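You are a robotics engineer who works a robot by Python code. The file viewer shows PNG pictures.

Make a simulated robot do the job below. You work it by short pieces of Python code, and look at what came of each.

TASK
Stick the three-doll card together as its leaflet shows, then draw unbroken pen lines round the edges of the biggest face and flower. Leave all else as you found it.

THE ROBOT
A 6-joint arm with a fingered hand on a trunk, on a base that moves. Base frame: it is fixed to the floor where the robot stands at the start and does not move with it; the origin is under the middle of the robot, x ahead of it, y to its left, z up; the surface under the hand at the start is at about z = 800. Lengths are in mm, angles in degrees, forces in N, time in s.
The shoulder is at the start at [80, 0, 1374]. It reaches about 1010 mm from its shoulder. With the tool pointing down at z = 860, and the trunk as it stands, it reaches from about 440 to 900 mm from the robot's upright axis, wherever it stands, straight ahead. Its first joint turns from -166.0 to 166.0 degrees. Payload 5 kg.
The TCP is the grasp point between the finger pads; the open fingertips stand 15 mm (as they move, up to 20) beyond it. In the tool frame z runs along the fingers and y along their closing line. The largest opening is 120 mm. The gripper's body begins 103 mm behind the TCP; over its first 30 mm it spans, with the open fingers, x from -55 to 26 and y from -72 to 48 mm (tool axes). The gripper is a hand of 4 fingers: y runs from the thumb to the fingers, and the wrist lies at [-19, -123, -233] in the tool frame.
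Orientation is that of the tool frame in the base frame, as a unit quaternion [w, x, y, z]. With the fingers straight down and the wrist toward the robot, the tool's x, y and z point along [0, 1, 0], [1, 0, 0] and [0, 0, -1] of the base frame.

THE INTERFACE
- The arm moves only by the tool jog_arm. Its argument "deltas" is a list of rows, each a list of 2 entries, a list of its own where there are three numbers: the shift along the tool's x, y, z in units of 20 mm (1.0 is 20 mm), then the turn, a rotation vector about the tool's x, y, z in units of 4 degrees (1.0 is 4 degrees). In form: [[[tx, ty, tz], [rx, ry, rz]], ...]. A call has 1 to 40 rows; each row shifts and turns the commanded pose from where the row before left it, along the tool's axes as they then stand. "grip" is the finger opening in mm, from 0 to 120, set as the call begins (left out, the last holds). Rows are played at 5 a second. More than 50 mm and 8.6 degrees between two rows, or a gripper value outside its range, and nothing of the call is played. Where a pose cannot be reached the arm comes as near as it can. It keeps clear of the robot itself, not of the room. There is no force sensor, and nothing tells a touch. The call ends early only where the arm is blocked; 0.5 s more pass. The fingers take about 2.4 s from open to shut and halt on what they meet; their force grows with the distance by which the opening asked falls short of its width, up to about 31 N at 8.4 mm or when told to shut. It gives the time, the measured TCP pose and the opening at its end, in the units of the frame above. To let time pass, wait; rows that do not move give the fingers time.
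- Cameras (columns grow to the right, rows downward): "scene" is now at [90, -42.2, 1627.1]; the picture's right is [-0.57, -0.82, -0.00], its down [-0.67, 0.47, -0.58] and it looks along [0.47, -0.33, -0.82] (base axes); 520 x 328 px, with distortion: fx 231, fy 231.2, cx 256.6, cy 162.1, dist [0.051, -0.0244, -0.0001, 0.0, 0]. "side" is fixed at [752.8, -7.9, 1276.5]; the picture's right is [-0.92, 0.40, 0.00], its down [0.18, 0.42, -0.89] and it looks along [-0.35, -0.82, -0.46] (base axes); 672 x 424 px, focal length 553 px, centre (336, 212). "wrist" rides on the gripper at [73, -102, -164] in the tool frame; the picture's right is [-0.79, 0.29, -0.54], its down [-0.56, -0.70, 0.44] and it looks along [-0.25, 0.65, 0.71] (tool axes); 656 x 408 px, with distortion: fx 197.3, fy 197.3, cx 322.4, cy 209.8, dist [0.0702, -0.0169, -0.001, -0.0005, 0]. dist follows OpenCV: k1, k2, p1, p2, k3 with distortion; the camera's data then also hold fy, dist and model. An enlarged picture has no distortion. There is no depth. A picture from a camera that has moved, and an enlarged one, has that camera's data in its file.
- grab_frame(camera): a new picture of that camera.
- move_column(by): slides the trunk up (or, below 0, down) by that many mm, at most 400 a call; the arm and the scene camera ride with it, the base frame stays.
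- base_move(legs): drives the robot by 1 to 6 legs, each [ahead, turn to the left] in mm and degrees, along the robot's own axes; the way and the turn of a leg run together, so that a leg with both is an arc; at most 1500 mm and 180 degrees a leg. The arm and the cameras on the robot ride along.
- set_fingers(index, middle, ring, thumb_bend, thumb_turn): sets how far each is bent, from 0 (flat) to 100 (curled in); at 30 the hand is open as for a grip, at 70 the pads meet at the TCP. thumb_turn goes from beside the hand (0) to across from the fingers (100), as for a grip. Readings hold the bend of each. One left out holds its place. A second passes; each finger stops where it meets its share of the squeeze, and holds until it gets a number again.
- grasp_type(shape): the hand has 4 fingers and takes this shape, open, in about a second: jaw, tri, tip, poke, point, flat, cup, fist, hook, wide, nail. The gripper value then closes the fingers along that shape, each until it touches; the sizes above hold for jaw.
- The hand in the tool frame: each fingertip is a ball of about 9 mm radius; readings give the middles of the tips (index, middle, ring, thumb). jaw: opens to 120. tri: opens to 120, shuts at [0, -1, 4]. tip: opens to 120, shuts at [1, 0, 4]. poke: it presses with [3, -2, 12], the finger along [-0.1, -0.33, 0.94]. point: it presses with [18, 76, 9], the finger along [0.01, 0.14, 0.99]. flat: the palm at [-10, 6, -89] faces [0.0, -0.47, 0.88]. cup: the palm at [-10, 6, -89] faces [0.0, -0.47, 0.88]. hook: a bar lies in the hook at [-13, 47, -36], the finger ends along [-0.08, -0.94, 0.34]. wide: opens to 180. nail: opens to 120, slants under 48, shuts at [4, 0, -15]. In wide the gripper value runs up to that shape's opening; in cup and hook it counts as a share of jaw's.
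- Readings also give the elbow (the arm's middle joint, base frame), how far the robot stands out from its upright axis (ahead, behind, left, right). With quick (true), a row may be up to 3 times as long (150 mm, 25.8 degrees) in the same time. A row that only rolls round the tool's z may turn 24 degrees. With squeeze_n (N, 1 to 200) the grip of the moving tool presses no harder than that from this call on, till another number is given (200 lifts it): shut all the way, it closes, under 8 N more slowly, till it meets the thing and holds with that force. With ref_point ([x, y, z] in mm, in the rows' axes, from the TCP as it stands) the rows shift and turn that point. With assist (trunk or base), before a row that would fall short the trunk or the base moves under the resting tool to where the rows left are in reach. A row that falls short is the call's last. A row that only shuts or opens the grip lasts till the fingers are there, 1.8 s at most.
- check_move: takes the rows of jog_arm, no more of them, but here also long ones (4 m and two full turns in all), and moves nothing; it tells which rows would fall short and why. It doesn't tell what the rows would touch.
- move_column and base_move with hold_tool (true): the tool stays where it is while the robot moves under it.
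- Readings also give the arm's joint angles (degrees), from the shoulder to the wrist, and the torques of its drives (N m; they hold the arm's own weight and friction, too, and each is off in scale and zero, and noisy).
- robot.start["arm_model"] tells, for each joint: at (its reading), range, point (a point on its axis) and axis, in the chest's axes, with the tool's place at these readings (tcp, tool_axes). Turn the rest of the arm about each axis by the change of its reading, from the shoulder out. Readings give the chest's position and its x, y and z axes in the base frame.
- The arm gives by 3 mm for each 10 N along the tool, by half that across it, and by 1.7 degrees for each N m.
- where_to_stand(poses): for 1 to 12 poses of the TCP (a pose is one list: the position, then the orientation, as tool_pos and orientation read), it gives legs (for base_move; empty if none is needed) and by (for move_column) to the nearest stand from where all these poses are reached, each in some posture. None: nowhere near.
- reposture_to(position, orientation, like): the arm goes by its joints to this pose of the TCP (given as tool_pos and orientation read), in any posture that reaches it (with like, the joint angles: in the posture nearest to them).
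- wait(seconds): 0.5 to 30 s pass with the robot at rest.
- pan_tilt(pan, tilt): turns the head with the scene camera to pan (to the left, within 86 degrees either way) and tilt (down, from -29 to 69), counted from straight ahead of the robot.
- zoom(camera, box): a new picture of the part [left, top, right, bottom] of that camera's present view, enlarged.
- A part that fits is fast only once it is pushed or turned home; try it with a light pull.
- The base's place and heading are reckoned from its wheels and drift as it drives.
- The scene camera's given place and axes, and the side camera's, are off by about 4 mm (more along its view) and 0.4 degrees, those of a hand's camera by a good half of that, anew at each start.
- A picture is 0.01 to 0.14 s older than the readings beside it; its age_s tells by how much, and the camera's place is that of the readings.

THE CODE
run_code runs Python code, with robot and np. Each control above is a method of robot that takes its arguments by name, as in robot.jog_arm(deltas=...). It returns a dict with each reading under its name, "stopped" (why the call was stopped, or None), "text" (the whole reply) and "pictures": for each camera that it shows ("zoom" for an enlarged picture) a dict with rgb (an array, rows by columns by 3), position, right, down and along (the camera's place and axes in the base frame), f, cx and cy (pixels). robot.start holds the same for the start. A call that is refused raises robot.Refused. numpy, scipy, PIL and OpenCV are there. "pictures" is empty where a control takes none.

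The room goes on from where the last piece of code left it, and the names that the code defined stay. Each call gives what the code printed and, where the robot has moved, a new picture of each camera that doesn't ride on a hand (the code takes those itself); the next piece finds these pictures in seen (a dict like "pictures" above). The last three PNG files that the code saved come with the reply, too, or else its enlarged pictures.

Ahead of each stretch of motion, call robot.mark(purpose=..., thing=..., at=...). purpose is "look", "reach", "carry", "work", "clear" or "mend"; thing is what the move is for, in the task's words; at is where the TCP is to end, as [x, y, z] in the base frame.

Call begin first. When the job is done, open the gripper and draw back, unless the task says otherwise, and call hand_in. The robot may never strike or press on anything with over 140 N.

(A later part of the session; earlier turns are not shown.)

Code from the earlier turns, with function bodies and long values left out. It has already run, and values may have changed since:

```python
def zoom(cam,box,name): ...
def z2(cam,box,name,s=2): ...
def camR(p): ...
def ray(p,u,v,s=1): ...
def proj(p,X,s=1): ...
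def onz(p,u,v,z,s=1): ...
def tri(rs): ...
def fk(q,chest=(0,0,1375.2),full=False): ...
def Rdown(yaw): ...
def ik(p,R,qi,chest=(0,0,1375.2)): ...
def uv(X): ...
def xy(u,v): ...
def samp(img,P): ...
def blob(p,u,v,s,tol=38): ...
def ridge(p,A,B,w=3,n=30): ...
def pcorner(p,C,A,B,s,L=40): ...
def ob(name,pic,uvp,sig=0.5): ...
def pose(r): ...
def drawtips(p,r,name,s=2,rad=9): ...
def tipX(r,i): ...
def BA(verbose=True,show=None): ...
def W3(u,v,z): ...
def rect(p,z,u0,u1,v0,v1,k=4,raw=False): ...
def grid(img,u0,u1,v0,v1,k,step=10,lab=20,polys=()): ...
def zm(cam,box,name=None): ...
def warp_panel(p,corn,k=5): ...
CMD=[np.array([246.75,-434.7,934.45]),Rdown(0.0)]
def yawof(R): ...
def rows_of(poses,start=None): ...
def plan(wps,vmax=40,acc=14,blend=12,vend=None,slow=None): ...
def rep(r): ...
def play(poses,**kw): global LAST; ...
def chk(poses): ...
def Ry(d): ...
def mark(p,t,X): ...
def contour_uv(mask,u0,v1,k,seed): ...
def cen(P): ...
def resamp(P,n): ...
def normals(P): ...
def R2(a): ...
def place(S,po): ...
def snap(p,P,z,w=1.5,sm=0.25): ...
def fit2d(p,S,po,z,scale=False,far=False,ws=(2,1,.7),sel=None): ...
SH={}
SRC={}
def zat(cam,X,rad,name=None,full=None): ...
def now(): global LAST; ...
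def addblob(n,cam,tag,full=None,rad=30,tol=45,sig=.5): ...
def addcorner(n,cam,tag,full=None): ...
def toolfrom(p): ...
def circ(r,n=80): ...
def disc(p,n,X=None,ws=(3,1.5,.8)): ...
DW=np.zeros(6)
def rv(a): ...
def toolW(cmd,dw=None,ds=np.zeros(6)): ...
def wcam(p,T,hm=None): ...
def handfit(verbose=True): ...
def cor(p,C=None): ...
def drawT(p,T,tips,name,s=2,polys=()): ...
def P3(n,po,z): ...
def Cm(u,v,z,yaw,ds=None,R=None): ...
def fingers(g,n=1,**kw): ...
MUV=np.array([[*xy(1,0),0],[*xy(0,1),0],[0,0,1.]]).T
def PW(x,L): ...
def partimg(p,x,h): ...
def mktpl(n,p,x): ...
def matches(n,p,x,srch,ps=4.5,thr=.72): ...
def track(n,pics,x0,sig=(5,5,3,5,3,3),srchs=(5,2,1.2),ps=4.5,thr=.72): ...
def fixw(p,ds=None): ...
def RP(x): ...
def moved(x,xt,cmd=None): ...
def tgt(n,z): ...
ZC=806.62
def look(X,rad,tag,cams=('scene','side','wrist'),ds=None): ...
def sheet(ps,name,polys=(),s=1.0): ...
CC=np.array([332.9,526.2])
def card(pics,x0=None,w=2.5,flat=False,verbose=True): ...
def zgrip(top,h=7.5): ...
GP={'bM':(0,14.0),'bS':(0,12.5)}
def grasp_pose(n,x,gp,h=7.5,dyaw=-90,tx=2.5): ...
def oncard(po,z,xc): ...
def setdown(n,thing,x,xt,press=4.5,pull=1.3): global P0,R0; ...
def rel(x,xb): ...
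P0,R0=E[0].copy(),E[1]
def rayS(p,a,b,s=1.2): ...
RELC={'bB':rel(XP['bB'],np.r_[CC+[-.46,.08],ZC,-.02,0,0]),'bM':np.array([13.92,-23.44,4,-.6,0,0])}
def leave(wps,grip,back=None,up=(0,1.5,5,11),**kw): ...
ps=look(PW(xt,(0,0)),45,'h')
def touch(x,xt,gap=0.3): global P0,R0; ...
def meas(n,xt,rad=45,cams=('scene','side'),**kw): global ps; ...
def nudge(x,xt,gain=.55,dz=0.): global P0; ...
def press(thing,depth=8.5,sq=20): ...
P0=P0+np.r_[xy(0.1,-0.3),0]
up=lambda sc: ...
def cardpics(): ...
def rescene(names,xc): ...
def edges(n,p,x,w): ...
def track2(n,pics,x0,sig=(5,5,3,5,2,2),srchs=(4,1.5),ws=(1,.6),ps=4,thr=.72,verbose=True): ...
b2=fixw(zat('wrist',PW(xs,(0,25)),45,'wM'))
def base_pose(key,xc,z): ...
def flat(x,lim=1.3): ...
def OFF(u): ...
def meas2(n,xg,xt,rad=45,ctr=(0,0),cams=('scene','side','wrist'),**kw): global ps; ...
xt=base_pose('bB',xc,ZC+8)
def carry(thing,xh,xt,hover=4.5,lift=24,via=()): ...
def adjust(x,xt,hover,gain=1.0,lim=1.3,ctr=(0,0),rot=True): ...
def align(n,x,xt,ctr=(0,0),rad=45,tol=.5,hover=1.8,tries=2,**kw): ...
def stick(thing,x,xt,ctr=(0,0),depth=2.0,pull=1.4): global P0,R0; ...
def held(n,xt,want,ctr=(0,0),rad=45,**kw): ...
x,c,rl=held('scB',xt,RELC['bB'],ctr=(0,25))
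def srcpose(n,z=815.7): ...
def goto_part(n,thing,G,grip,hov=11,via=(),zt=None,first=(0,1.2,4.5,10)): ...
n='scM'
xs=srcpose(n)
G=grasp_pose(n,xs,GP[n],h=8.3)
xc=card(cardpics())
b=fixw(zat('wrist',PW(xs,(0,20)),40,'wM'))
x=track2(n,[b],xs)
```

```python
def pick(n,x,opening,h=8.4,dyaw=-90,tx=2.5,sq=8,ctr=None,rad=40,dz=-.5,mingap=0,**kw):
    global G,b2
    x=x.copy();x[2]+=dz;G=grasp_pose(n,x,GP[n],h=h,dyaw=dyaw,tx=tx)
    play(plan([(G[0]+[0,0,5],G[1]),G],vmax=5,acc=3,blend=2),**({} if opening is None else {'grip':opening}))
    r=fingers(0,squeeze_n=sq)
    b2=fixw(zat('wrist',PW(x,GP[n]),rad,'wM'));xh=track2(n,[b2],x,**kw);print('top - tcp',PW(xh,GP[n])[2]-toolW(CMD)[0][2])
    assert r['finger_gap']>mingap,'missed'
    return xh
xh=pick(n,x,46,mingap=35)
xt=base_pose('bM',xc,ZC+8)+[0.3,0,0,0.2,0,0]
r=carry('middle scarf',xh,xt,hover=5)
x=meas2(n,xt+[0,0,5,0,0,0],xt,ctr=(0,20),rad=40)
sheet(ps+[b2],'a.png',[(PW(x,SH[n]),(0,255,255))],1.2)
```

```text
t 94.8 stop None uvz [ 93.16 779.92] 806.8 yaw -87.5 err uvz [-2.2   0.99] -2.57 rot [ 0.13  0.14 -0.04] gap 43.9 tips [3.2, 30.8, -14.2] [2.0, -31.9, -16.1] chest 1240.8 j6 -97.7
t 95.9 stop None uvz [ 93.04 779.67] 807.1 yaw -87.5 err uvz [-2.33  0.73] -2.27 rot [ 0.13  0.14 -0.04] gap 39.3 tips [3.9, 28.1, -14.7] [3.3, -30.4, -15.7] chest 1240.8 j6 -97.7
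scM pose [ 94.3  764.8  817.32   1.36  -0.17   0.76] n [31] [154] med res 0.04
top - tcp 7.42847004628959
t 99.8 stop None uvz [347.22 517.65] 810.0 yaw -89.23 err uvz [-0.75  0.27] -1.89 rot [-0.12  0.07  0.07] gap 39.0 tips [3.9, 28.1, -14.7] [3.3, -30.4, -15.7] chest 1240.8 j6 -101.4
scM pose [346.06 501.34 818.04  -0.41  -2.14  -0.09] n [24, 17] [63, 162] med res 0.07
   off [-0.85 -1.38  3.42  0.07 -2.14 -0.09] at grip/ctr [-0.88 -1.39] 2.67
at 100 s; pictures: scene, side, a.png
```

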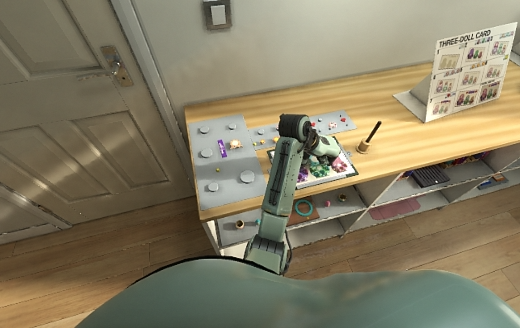

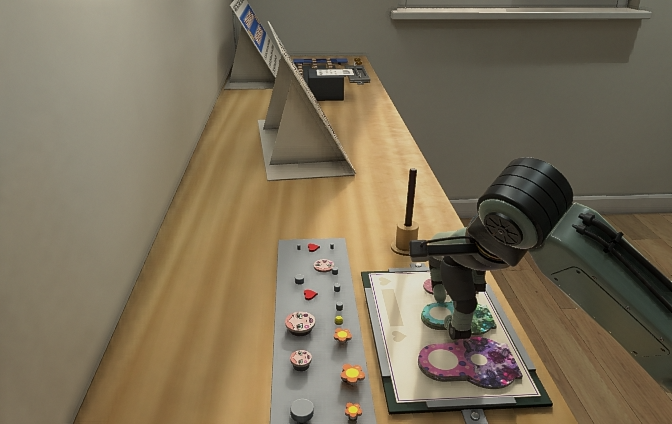

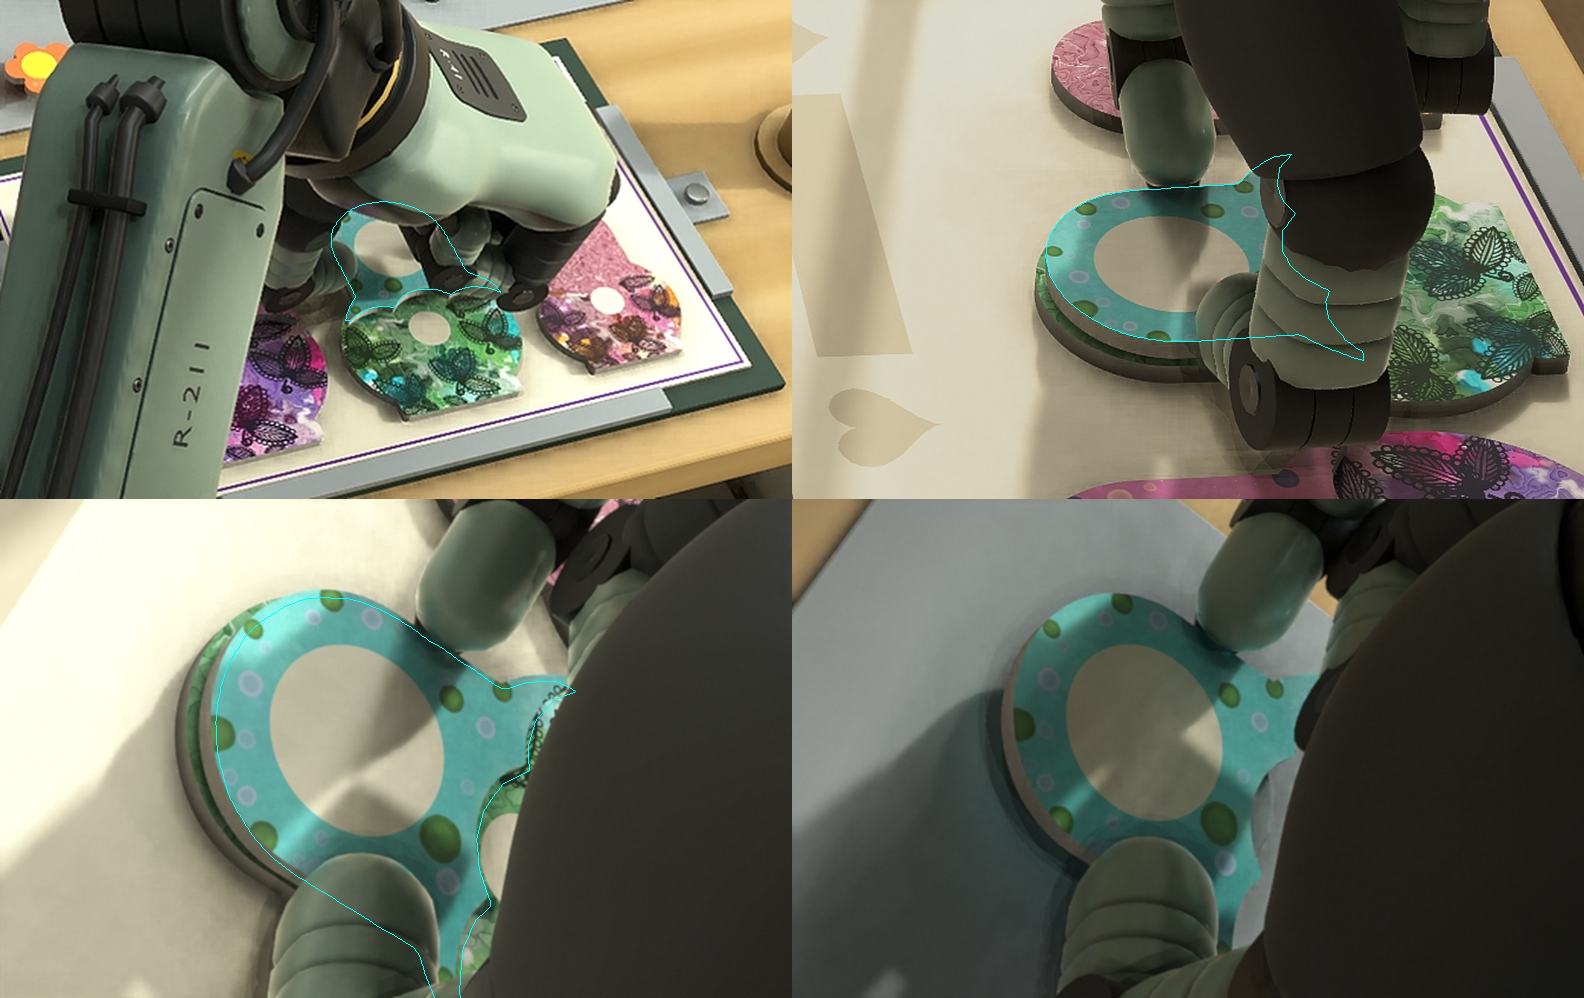

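```python
DW[2]-=1.2
r=adjust(x,xt,2.0,gain=.8,ctr=(0,20))
x=meas2(n,xt+[0,0,2,0,0,0],xt,ctr=(0,20),rad=40)
x=align(n,x,xt,ctr=(0,20),rad=40,tol=.8,tries=1)
if np.hypot(*(PW(x,(0,20))-PW(xt,(0,20)))[:2])<.9:
    stick('middle scarf',x,xt,ctr=(0,20));x,c,rl=held(n,xt,RELC['bM'],ctr=(0,20),rad=40)
sheet(ps,'a.png',[(PW(x,SH[n]),(0,255,255))],1.2)
```

```text
t 100.8 stop None uvz [347.82 519.88] 810.4 yaw -89.24 err uvz [-0.85  1.12] -0.71 rot [-0.11 -0.    0.06] gap 39.0 tips [3.9, 28.1, -14.7] [3.3, -30.4, -15.7] chest 1240.8 j6 -100.3
scM pose [346.97 503.15 817.51  -0.33   0.19  -0.13] n [22, 18] [52, 163] med res 0.07
   off [ 0.06  0.43  2.89  0.14  0.19 -0.13] at grip/ctr [0.01 0.43] 2.95
t 103.5 stop None uvz [346.46 519.82] 807.5 yaw -89.24 err uvz [-2.21  1.07] -2.06 rot [-0.11 -0.    0.06] gap 38.7 tips [3.7, 29.2, -13.6] [1.8, -29.8, -16.7] chest 1240.8 j6 -100.0
scM pose [347.16 503.26 814.83   1.05   0.     0.26] n [21, 20] [53, 164] med res 0.07
   off [0.25 0.53 0.21 1.53 0.   0.26] at grip/ctr [-0.29  0.53] 0.22
card d [-0.64  0.51  0.37  0.05  0.04 -0.09] n [323, 203] res 0.04
   on card [ 14.89 -23.47   7.83   1.    -0.03   0.36] want [ 13.92 -23.44   4.    -0.6    0.     0.  ] card lift here 0.39 part lift 0.22
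at 104 s; pictures: scene, side, a.png
```

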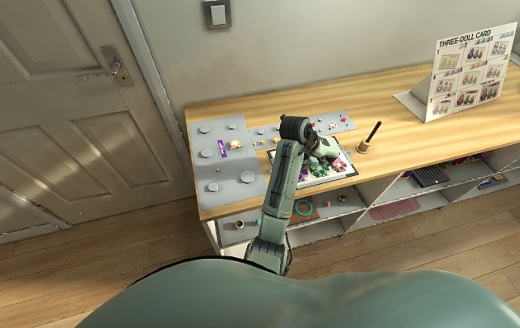

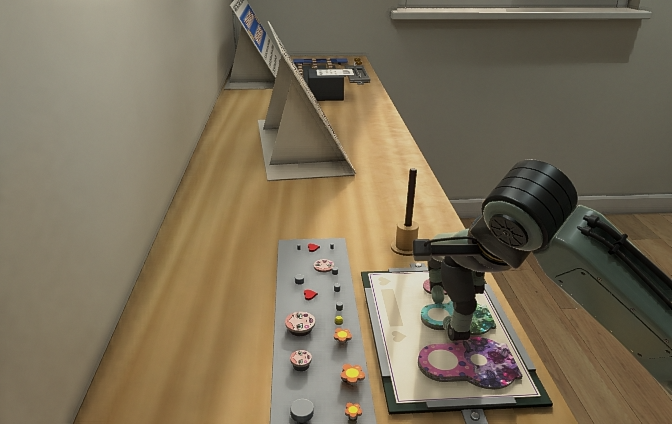

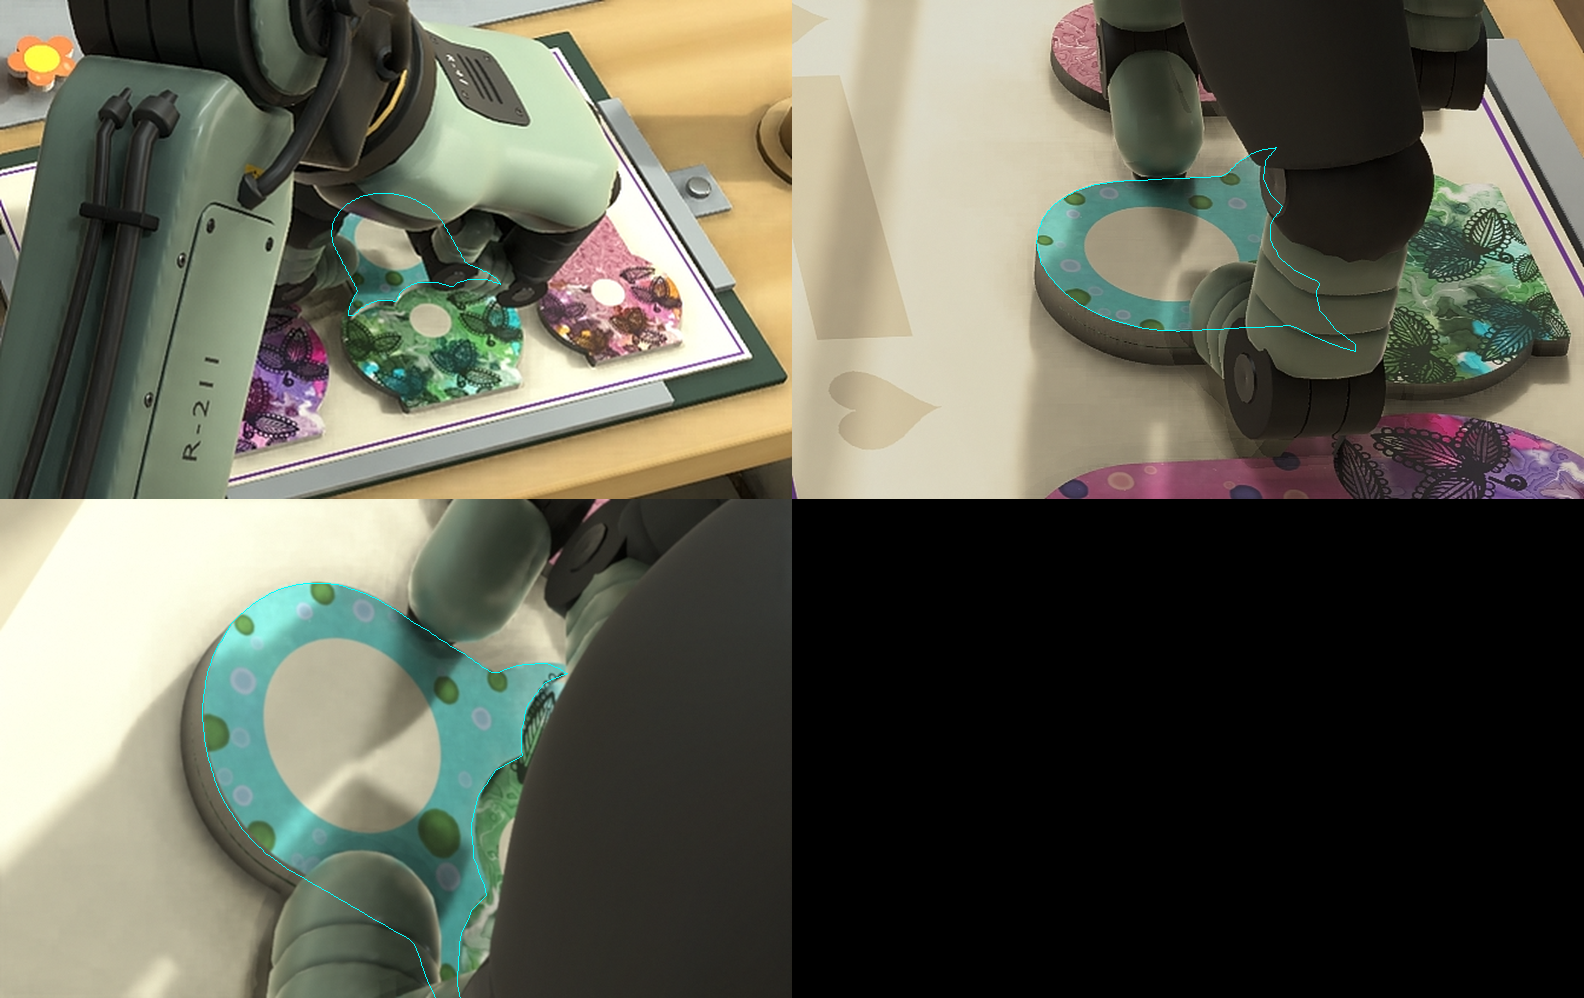

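```python
RELC['scM']=np.array([rl[0],rl[1],8,rl[3],0,0])
n='scS';xs=srcpose(n);G=grasp_pose(n,xs,GP[n],h=8.3)
r=goto_part(n,'small scarf',G,44,via=[(200,650,-86)],zt=826)
xc=card(cardpics());x=meas2('scM',base_pose('scM',xc,ZC+8),base_pose('bM',xc,ZC+8),ctr=(0,24),cams=('scene','side'));print(rel(x,xc))
b=fixw(zat('wrist',PW(xs,(0,16)),35,'wM'));x=track2(n,[b],xs);print(x-xs)
sheet([b]+ps,'a.png',[(PW(x,SH[n]),(255,0,0))],1.2)
```

```text
t 107.3 stop None uvz [ 84.09 668.46] 816.3 yaw -89.93 err uvz [-1.23 -0.26] -4.23 rot [-0.21  0.2   0.38] gap 42.7 tips [3.0, 30.4, -14.3] [3.4, -33.0, -15.9] chest 1240.8 j6 -113.0
card d [-0.55  0.57 -0.06 -0.02 -0.13  0.01] n [248, 402] res 0.07
scM pose [347.02 503.28 814.65   1.12  -0.05   0.53] n [68, 64] [229, 231] med res 0.07
   off [ 0.76 -0.04  0.03  1.74 -0.05  0.53] at grip/ctr [ 0.03 -0.04] 0.02
[ 14.68 -23.5    8.04   1.14   0.08   0.52]
scS pose [ 85.64 659.13 817.98  -0.91  -0.44   1.44] n [19] [213] med res 0.04
[ 1.34  0.94  2.28 -0.48 -0.44  1.44]
at 107 s; pictures: scene, side, a.png
```

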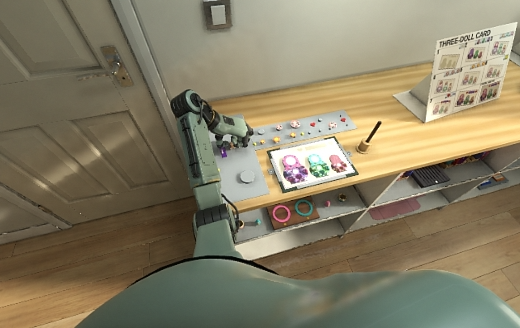

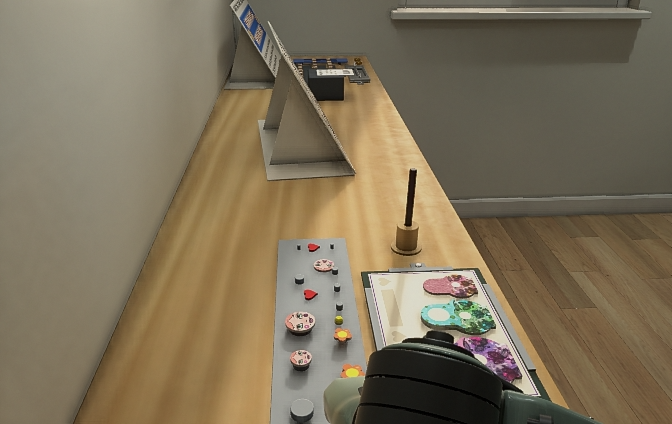

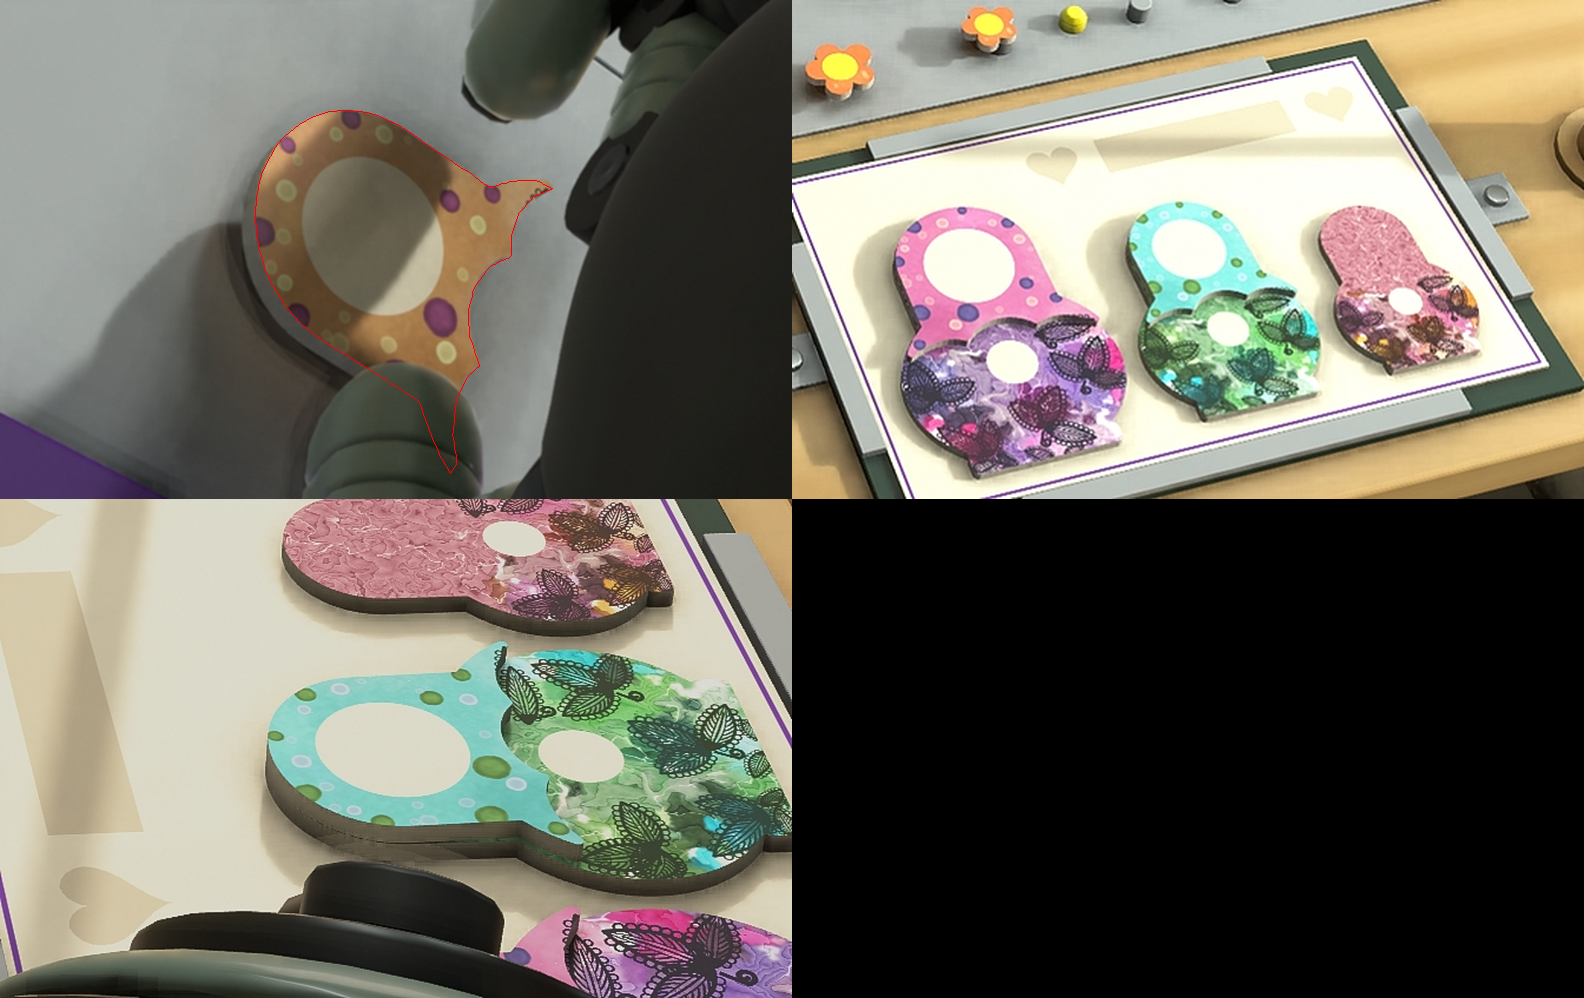

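```python
RELC['scM']=np.array([14.75,-23.5,8,1.1,0,0])
FLAT=(5,5,3,5,.05,.05)
x=track2(n,[b],xs,sig=FLAT)
xh=pick(n,x,None,mingap=26,rad=35,dz=0,sig=(5,5,3,5,1,.3))
xt=base_pose('bS',xc,ZC+8)+[0.2,-0.3,0,0,0,0]
r=carry('small scarf',xh,xt,hover=5.5,lift=18)
x=meas2(n,xt+[0,0,5,0,0,0],xt,ctr=(0,16),rad=35)
sheet(ps+[b2],'a.png',[(PW(x,SH[n]),(0,255,255))],1.2)
```

```text
scS pose [ 86.66 658.51 816.08  -1.06  -0.01   0.02] n [20] [215] med res 0.06
t 108.4 stop None uvz [ 88.42 668.49] 807.3 yaw -90.51 err uvz [ 0.62 -0.55] -2.72 rot [-0.21  0.21  0.42] gap 42.7 tips [3.0, 30.4, -14.3] [3.4, -33.0, -15.9] chest 1240.8 j6 -112.0
t 109.9 stop None uvz [ 88.3  668.55] 807.5 yaw -90.51 err uvz [ 0.49 -0.48] -2.52 rot [-0.23  0.09  0.42] gap 29.7 tips [2.9, 24.3, -13.4] [2.8, -27.2, -15.8] chest 1240.8 j6 -111.9
scS pose [ 86.12 659.27 816.61   0.45  -0.99   0.49] n [14] [193] med res 0.04
top - tcp 6.879713278149211
t 113.8 stop None uvz [420.58 506.36] 812.5 yaw -91.43 err uvz [0.14 1.95] -1.67 rot [0.11 0.03 0.15] gap 29.6 tips [2.9, 24.3, -13.4] [2.8, -27.2, -15.8] chest 1240.8 j6 -97.3
scS pose [418.76 494.45 820.85   0.48  -3.27   0.41] n [20, 14] [119, 172] med res 0.06
   off [-0.82  0.51  6.23  0.68 -3.27  0.41] at grip/ctr [-1.01  0.48] 5.32
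at 114 s; pictures: scene, side, a.png
```

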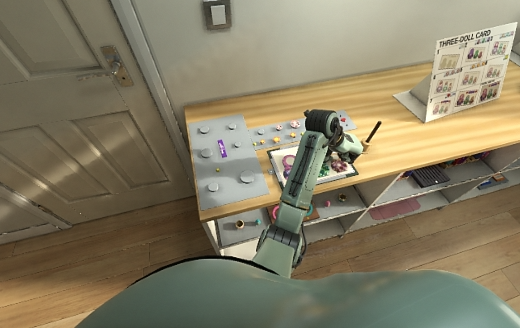

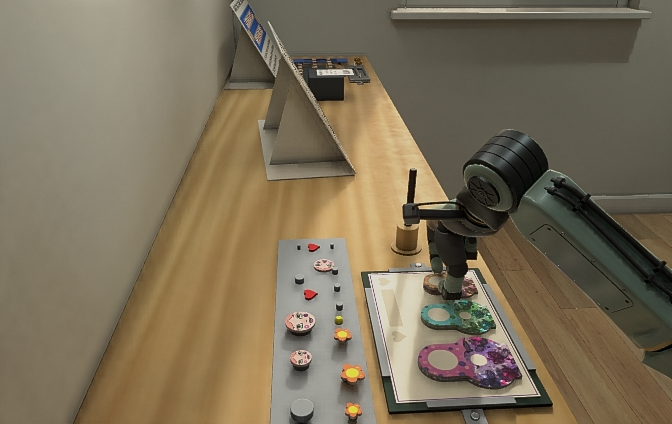

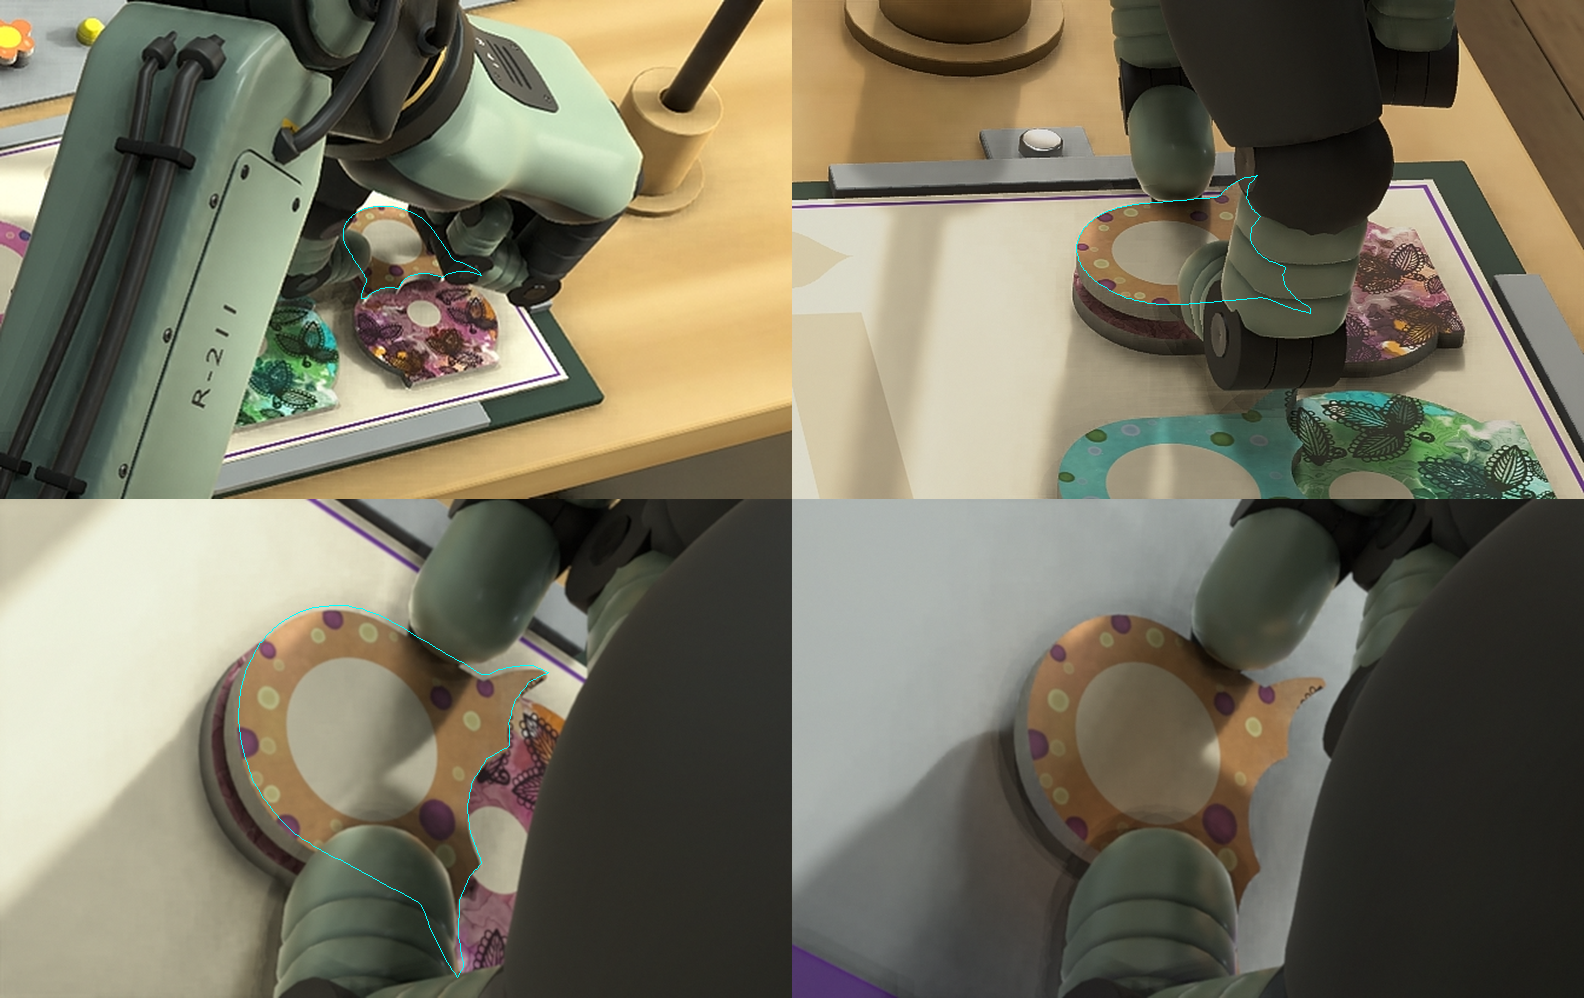

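```python
def finish(n,thing,x,xt,want,ctr=(0,0),rad=35,depth=1.5,pull=1.8,lim=1.3,**kw):
    global rl,c
    e=PW(x,ctr)-PW(xt,ctr)
    if np.hypot(*e[:2])>.45 or max(abs(x[4]),abs(x[5]))>lim+.3 or abs(x[3]-xt[3])>1.5 or e[2]>4:
        adjust(x,xt,2.2,gain=.8,ctr=ctr,lim=lim)
        x=meas2(n,xt+[0,0,2.2,0,0,0],xt,ctr=ctr,rad=rad,**kw)
        x=align(n,x,xt,ctr=ctr,rad=rad,tol=.8,tries=1,**kw)
    if np.hypot(*(PW(x,ctr)-PW(xt,ctr))[:2])<.95:
        stick(thing,x,xt,ctr=ctr,depth=depth,pull=pull);x,c,rl=held(n,xt,want,ctr=ctr,rad=rad,**kw)
    else:print('NOT STUCK YET')
    sheet(ps,'a.png',[(PW(x,SH[n]),(0,255,255))],1.2);return x
x=finish(n,'small scarf',x,xt,RELC['bS'],ctr=(0,16))
```

```text
t 114.7 stop None uvz [421.4  506.44] 809.1 yaw -91.91 err uvz [0.2  1.99] -1.67 rot [-0.16  0.23  0.35] gap 29.6 tips [2.9, 24.3, -13.4] [2.8, -27.2, -15.8] chest 1240.8 j6 -95.4
scS pose [418.75 494.46 816.98  -0.1    0.01  -0.13] n [24, 15] [85, 174] med res 0.07
   off [-0.82  0.52  2.36  0.1   0.01 -0.13] at grip/ctr [-0.85  0.52] 2.36
t 115.6 stop None uvz [421.55 506.6 ] 809.0 yaw -91.91 err uvz [-0.24  2.51] -1.21 rot [-0.16  0.23  0.35] gap 29.6 tips [2.9, 24.3, -13.4] [2.8, -27.2, -15.8] chest 1240.8 j6 -95.4
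scS pose [418.79 494.56 816.94   0.14  -0.16   0.09] n [19, 17] [85, 175] med res 0.06
   off [-0.78  0.62  2.32  0.34 -0.16  0.09] at grip/ctr [-0.88  0.62] 2.28
NOT STUCK YET
at 116 s; pictures: scene, side, a.png
```

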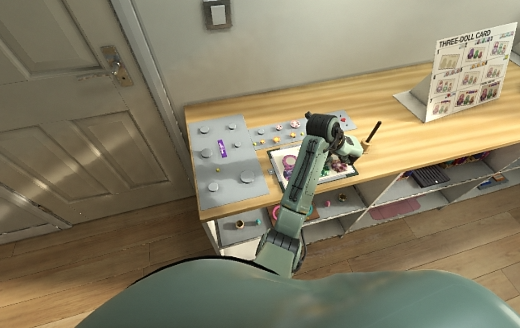

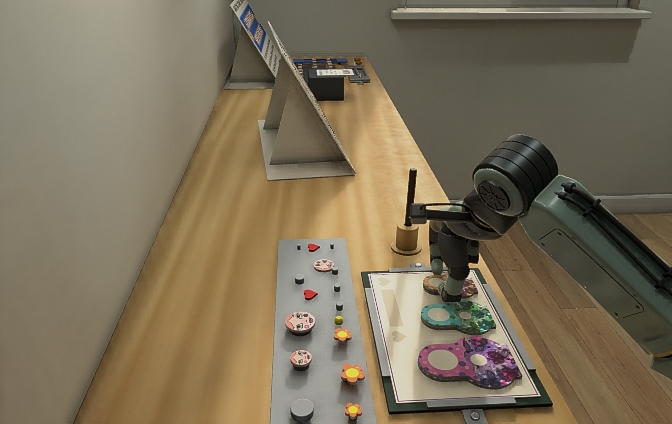

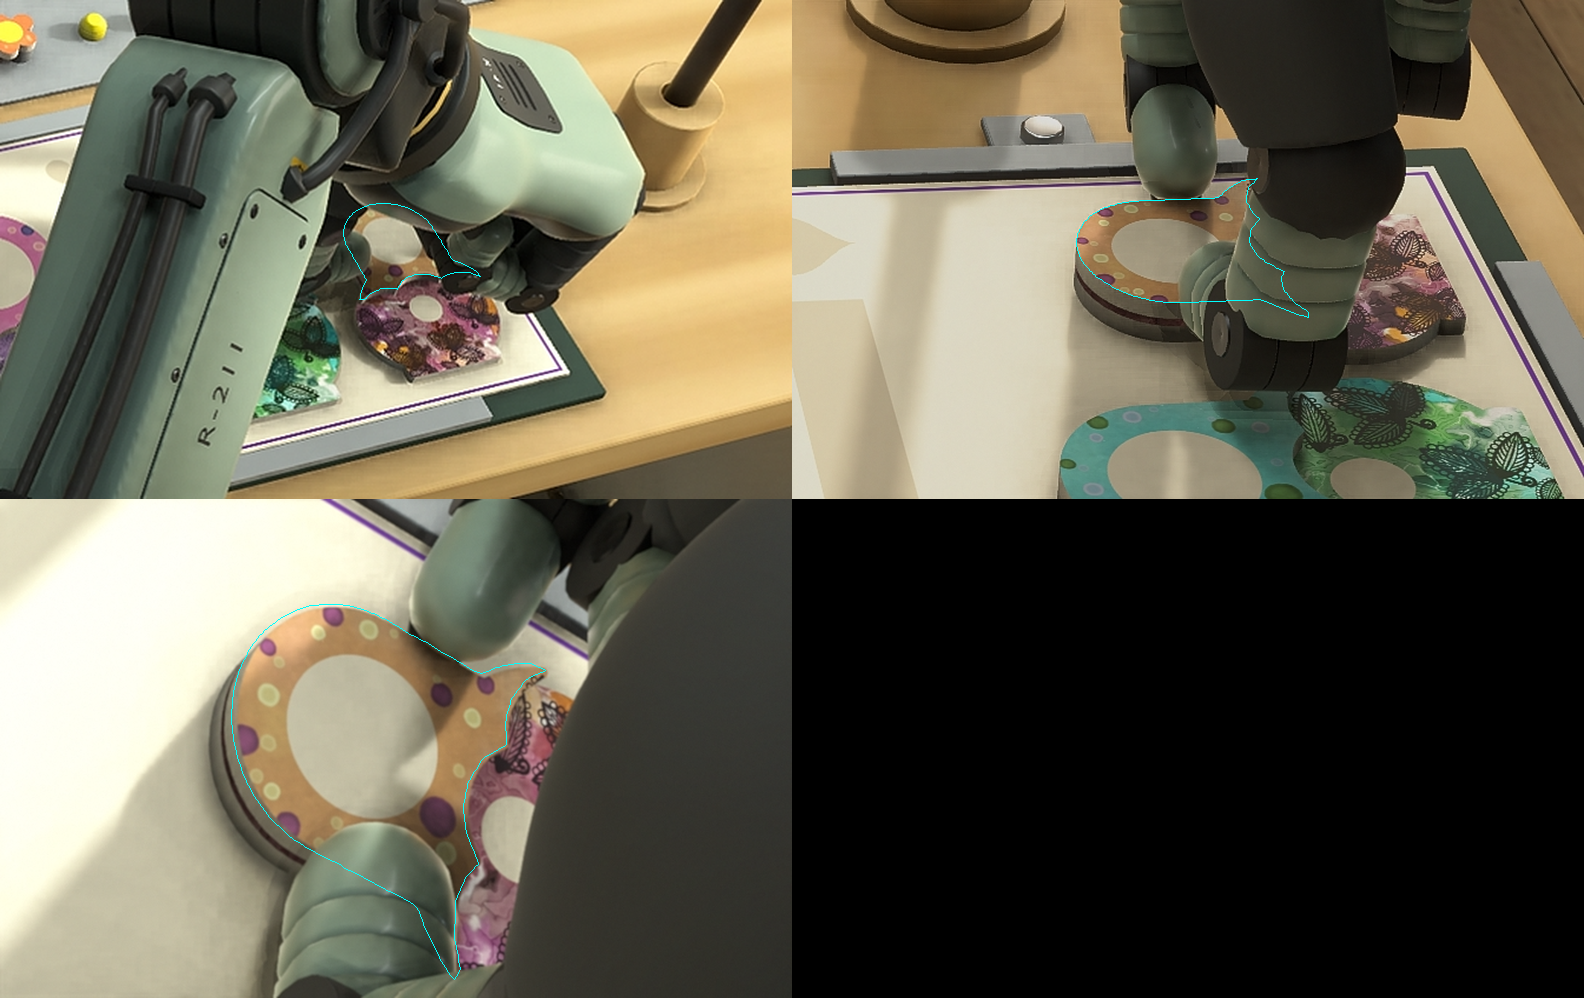

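```python
adjust(x,xt,1.9,gain=.55,ctr=(0,16),rot=False)
x=meas2(n,xt+[0,0,2,0,0,0],xt,ctr=(0,16),rad=35)
if np.hypot(*(PW(x,(0,16))-PW(xt,(0,16)))[:2])<.95:
    stick('small scarf',x,xt,ctr=(0,16),depth=1.5,pull=1.8);x,c,rl=held(n,xt,RELC['bS'],ctr=(0,16),rad=35)
sheet(ps,'a.png',[(PW(x,SH[n]),(0,255,255))],1.2)
```

```text
t 116.5 stop None uvz [421.03 505.67] 809.4 yaw -91.91 err uvz [-1.25  1.93] -0.43 rot [-0.16  0.23  0.35] gap 29.6 tips [2.9, 24.3, -13.4] [2.8, -27.2, -15.8] chest 1240.8 j6 -95.4
scS pose [418.77 493.55 816.63   0.04   0.02  -0.08] n [19, 16] [79, 175] med res 0.07
   off [-0.81 -0.39  2.01  0.24  0.02 -0.08] at grip/ctr [-0.87 -0.39] 2.02
at 117 s; pictures: scene, side, a.png
```

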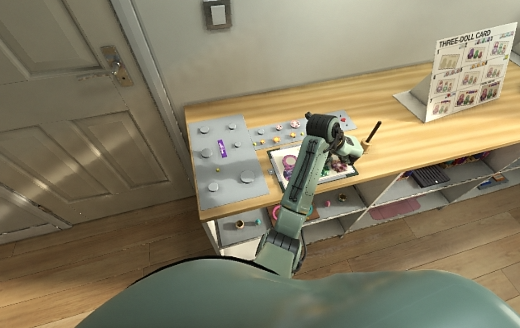

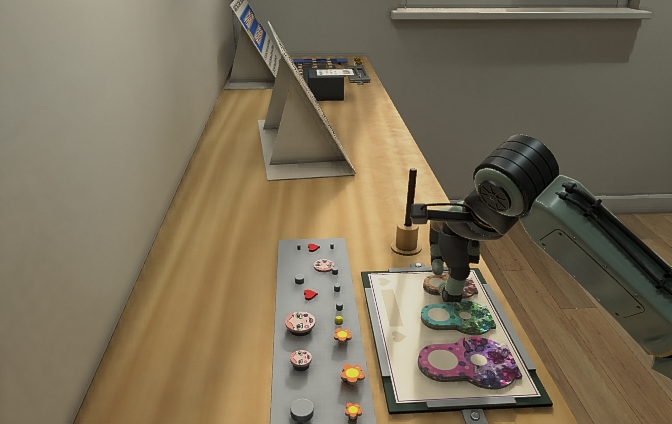

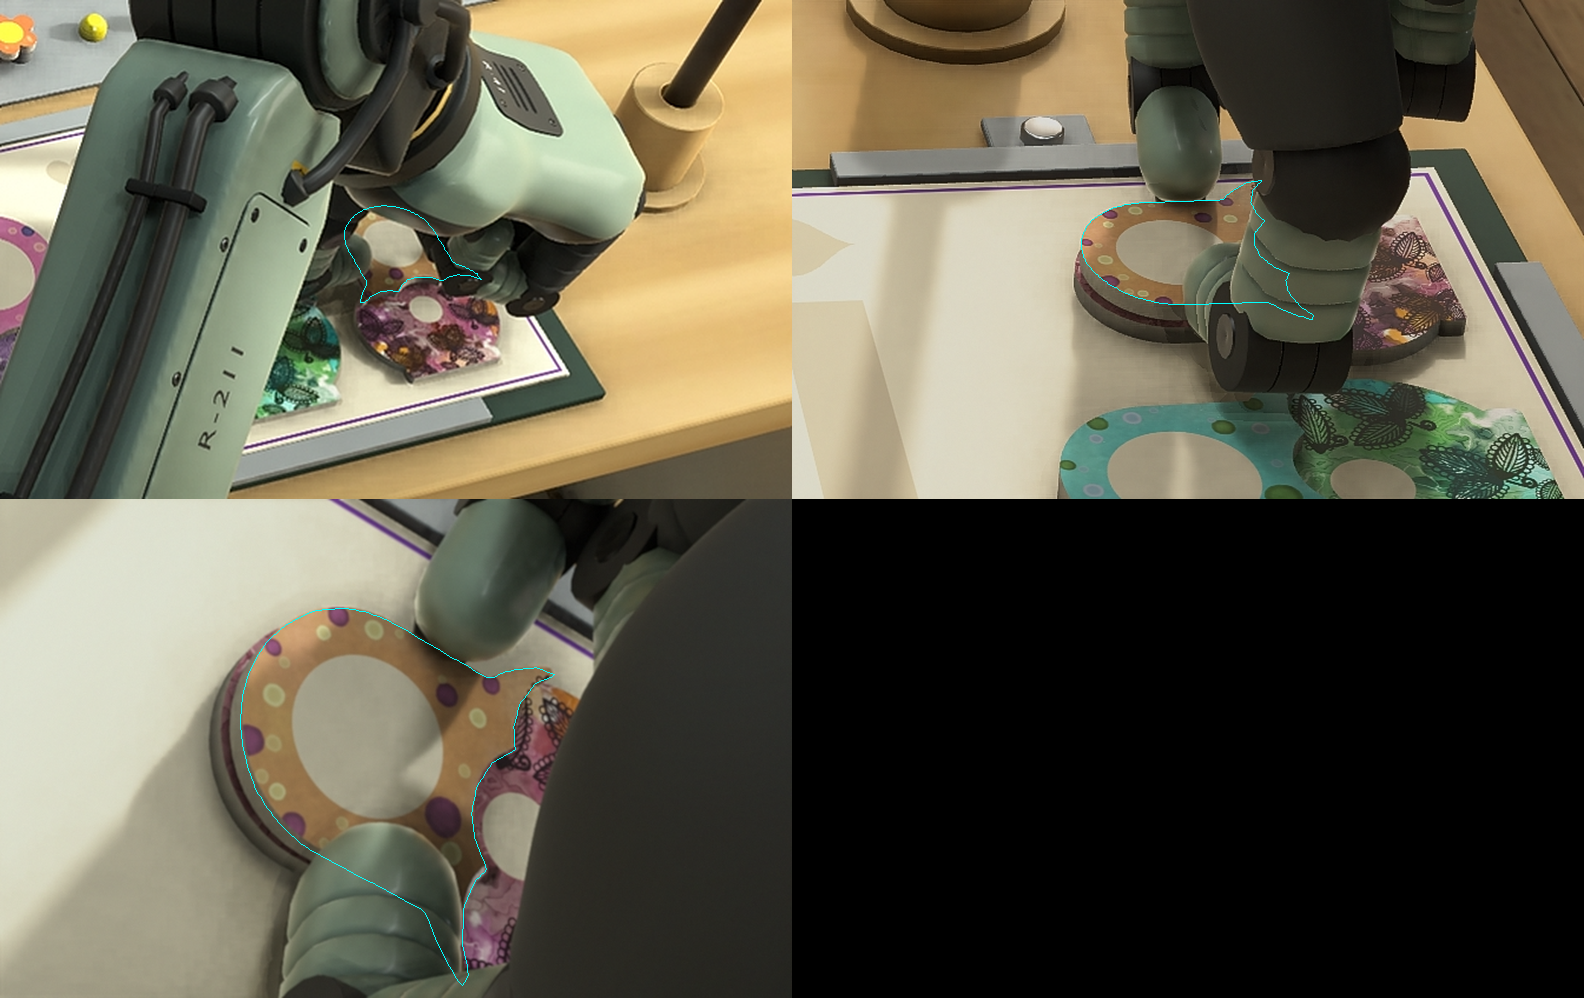

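```python
stick('small scarf',x,xt,ctr=(0,16),depth=1.5,pull=1.8);x,c,rl=held(n,xt,RELC['bS'],ctr=(0,16),rad=35)
sheet(ps,'a.png',[(PW(x,SH[n]),(0,255,255))],1.2)
```

```text
t 119.0 stop None uvz [421.28 505.87] 809.1 yaw -91.93 err uvz [-1.    2.12] -0.51 rot [-0.11  0.45  0.33] gap 29.6 tips [2.9, 24.3, -13.4] [1.6, -26.4, -16.4] chest 1240.8 j6 -95.3
scS pose [419.62 493.01 816.19   2.12  -0.87   1.  ] n [18, 16] [90, 172] med res 0.07
   off [ 0.05 -0.93  1.57  2.32 -0.87  1.  ] at grip/ctr [-0.6  -0.94] 1.34
card d [-0.35 -0.1  -0.04  0.22 -0.01 -0.  ] n [343, 214] res 0.04
   on card [ 86.95 -33.43   9.6    1.9   -0.84   1.02] want [ 87.04 -32.5    4.    -0.18   0.     0.  ] card lift here -0.03 part lift 1.34
at 119 s; pictures: scene, side, a.png
```

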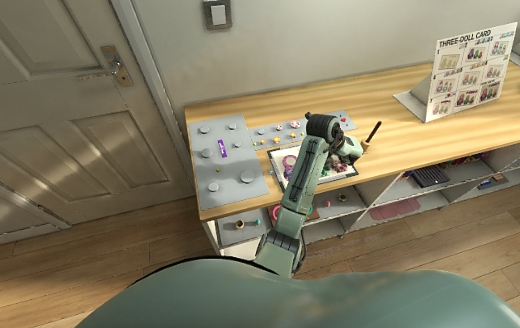

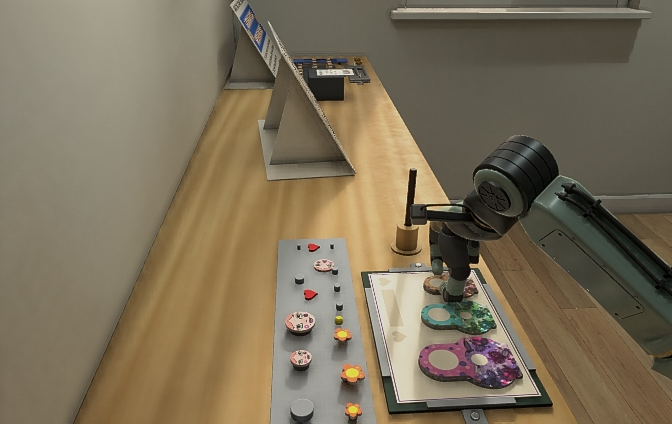

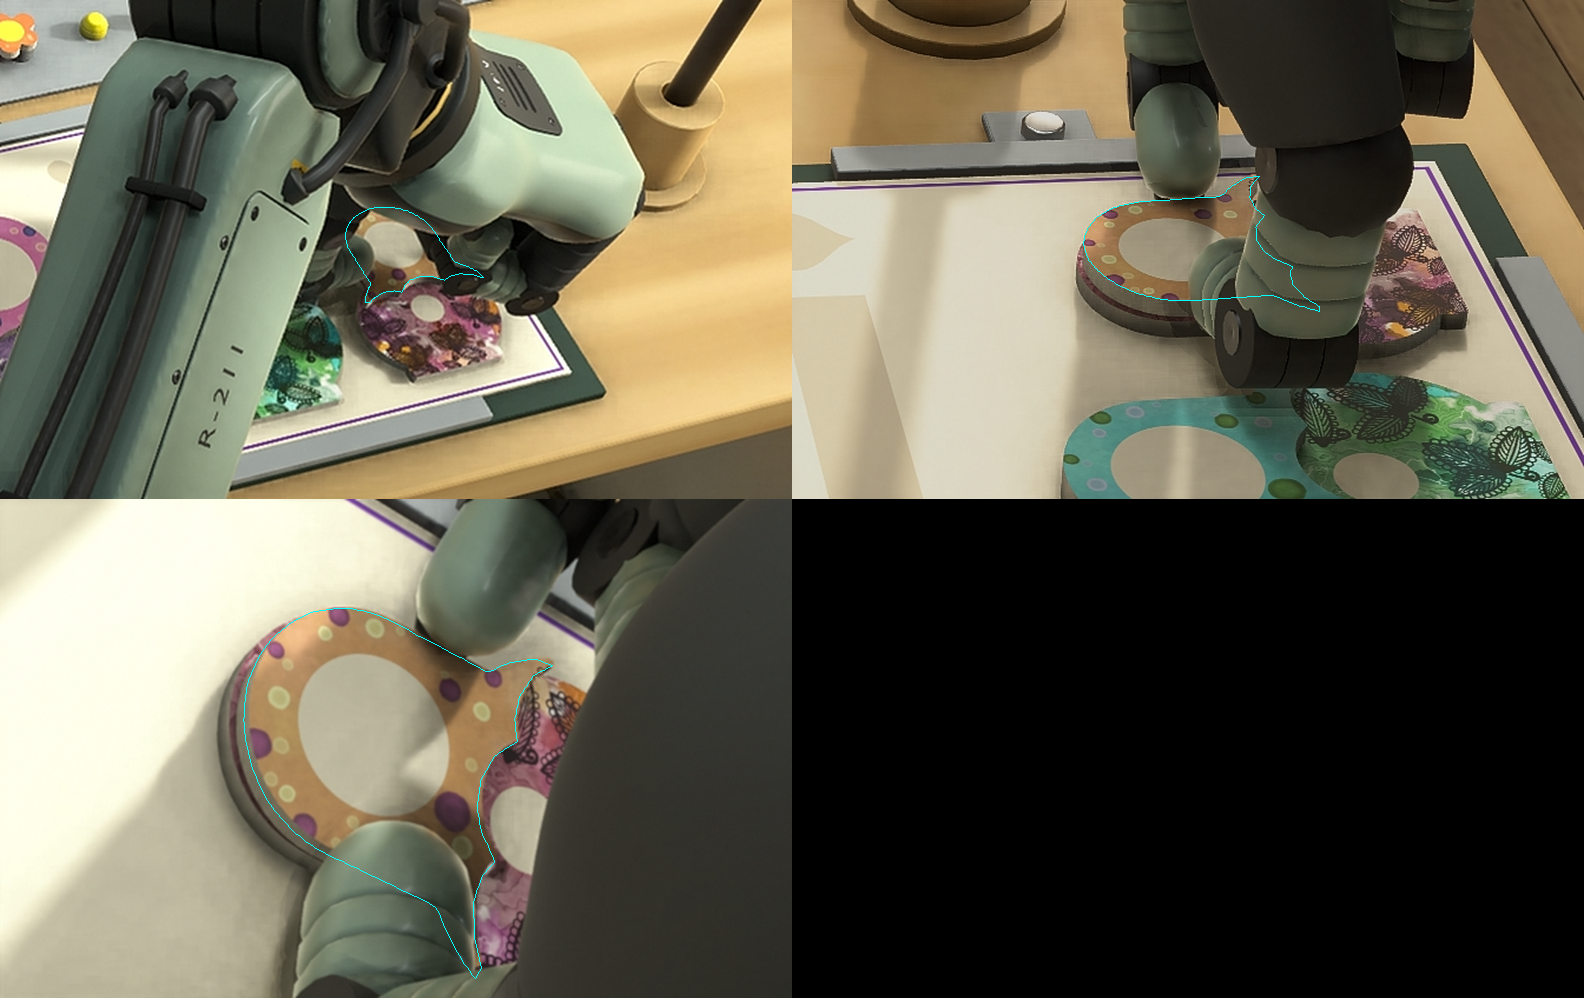

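```python
T=toolW(CMD);Xk=T[0]+T[1]@np.array([3,-50,-18.])
a=zat('side',Xk,25);b=fixw(zat('wrist',Xk,35));c_=zat('scene',Xk,25)
sheet([a,b,c_],'a.png',[],1.2);KP=[a,b,c_]
```

```text
at 119 s; pictures: a.png
```

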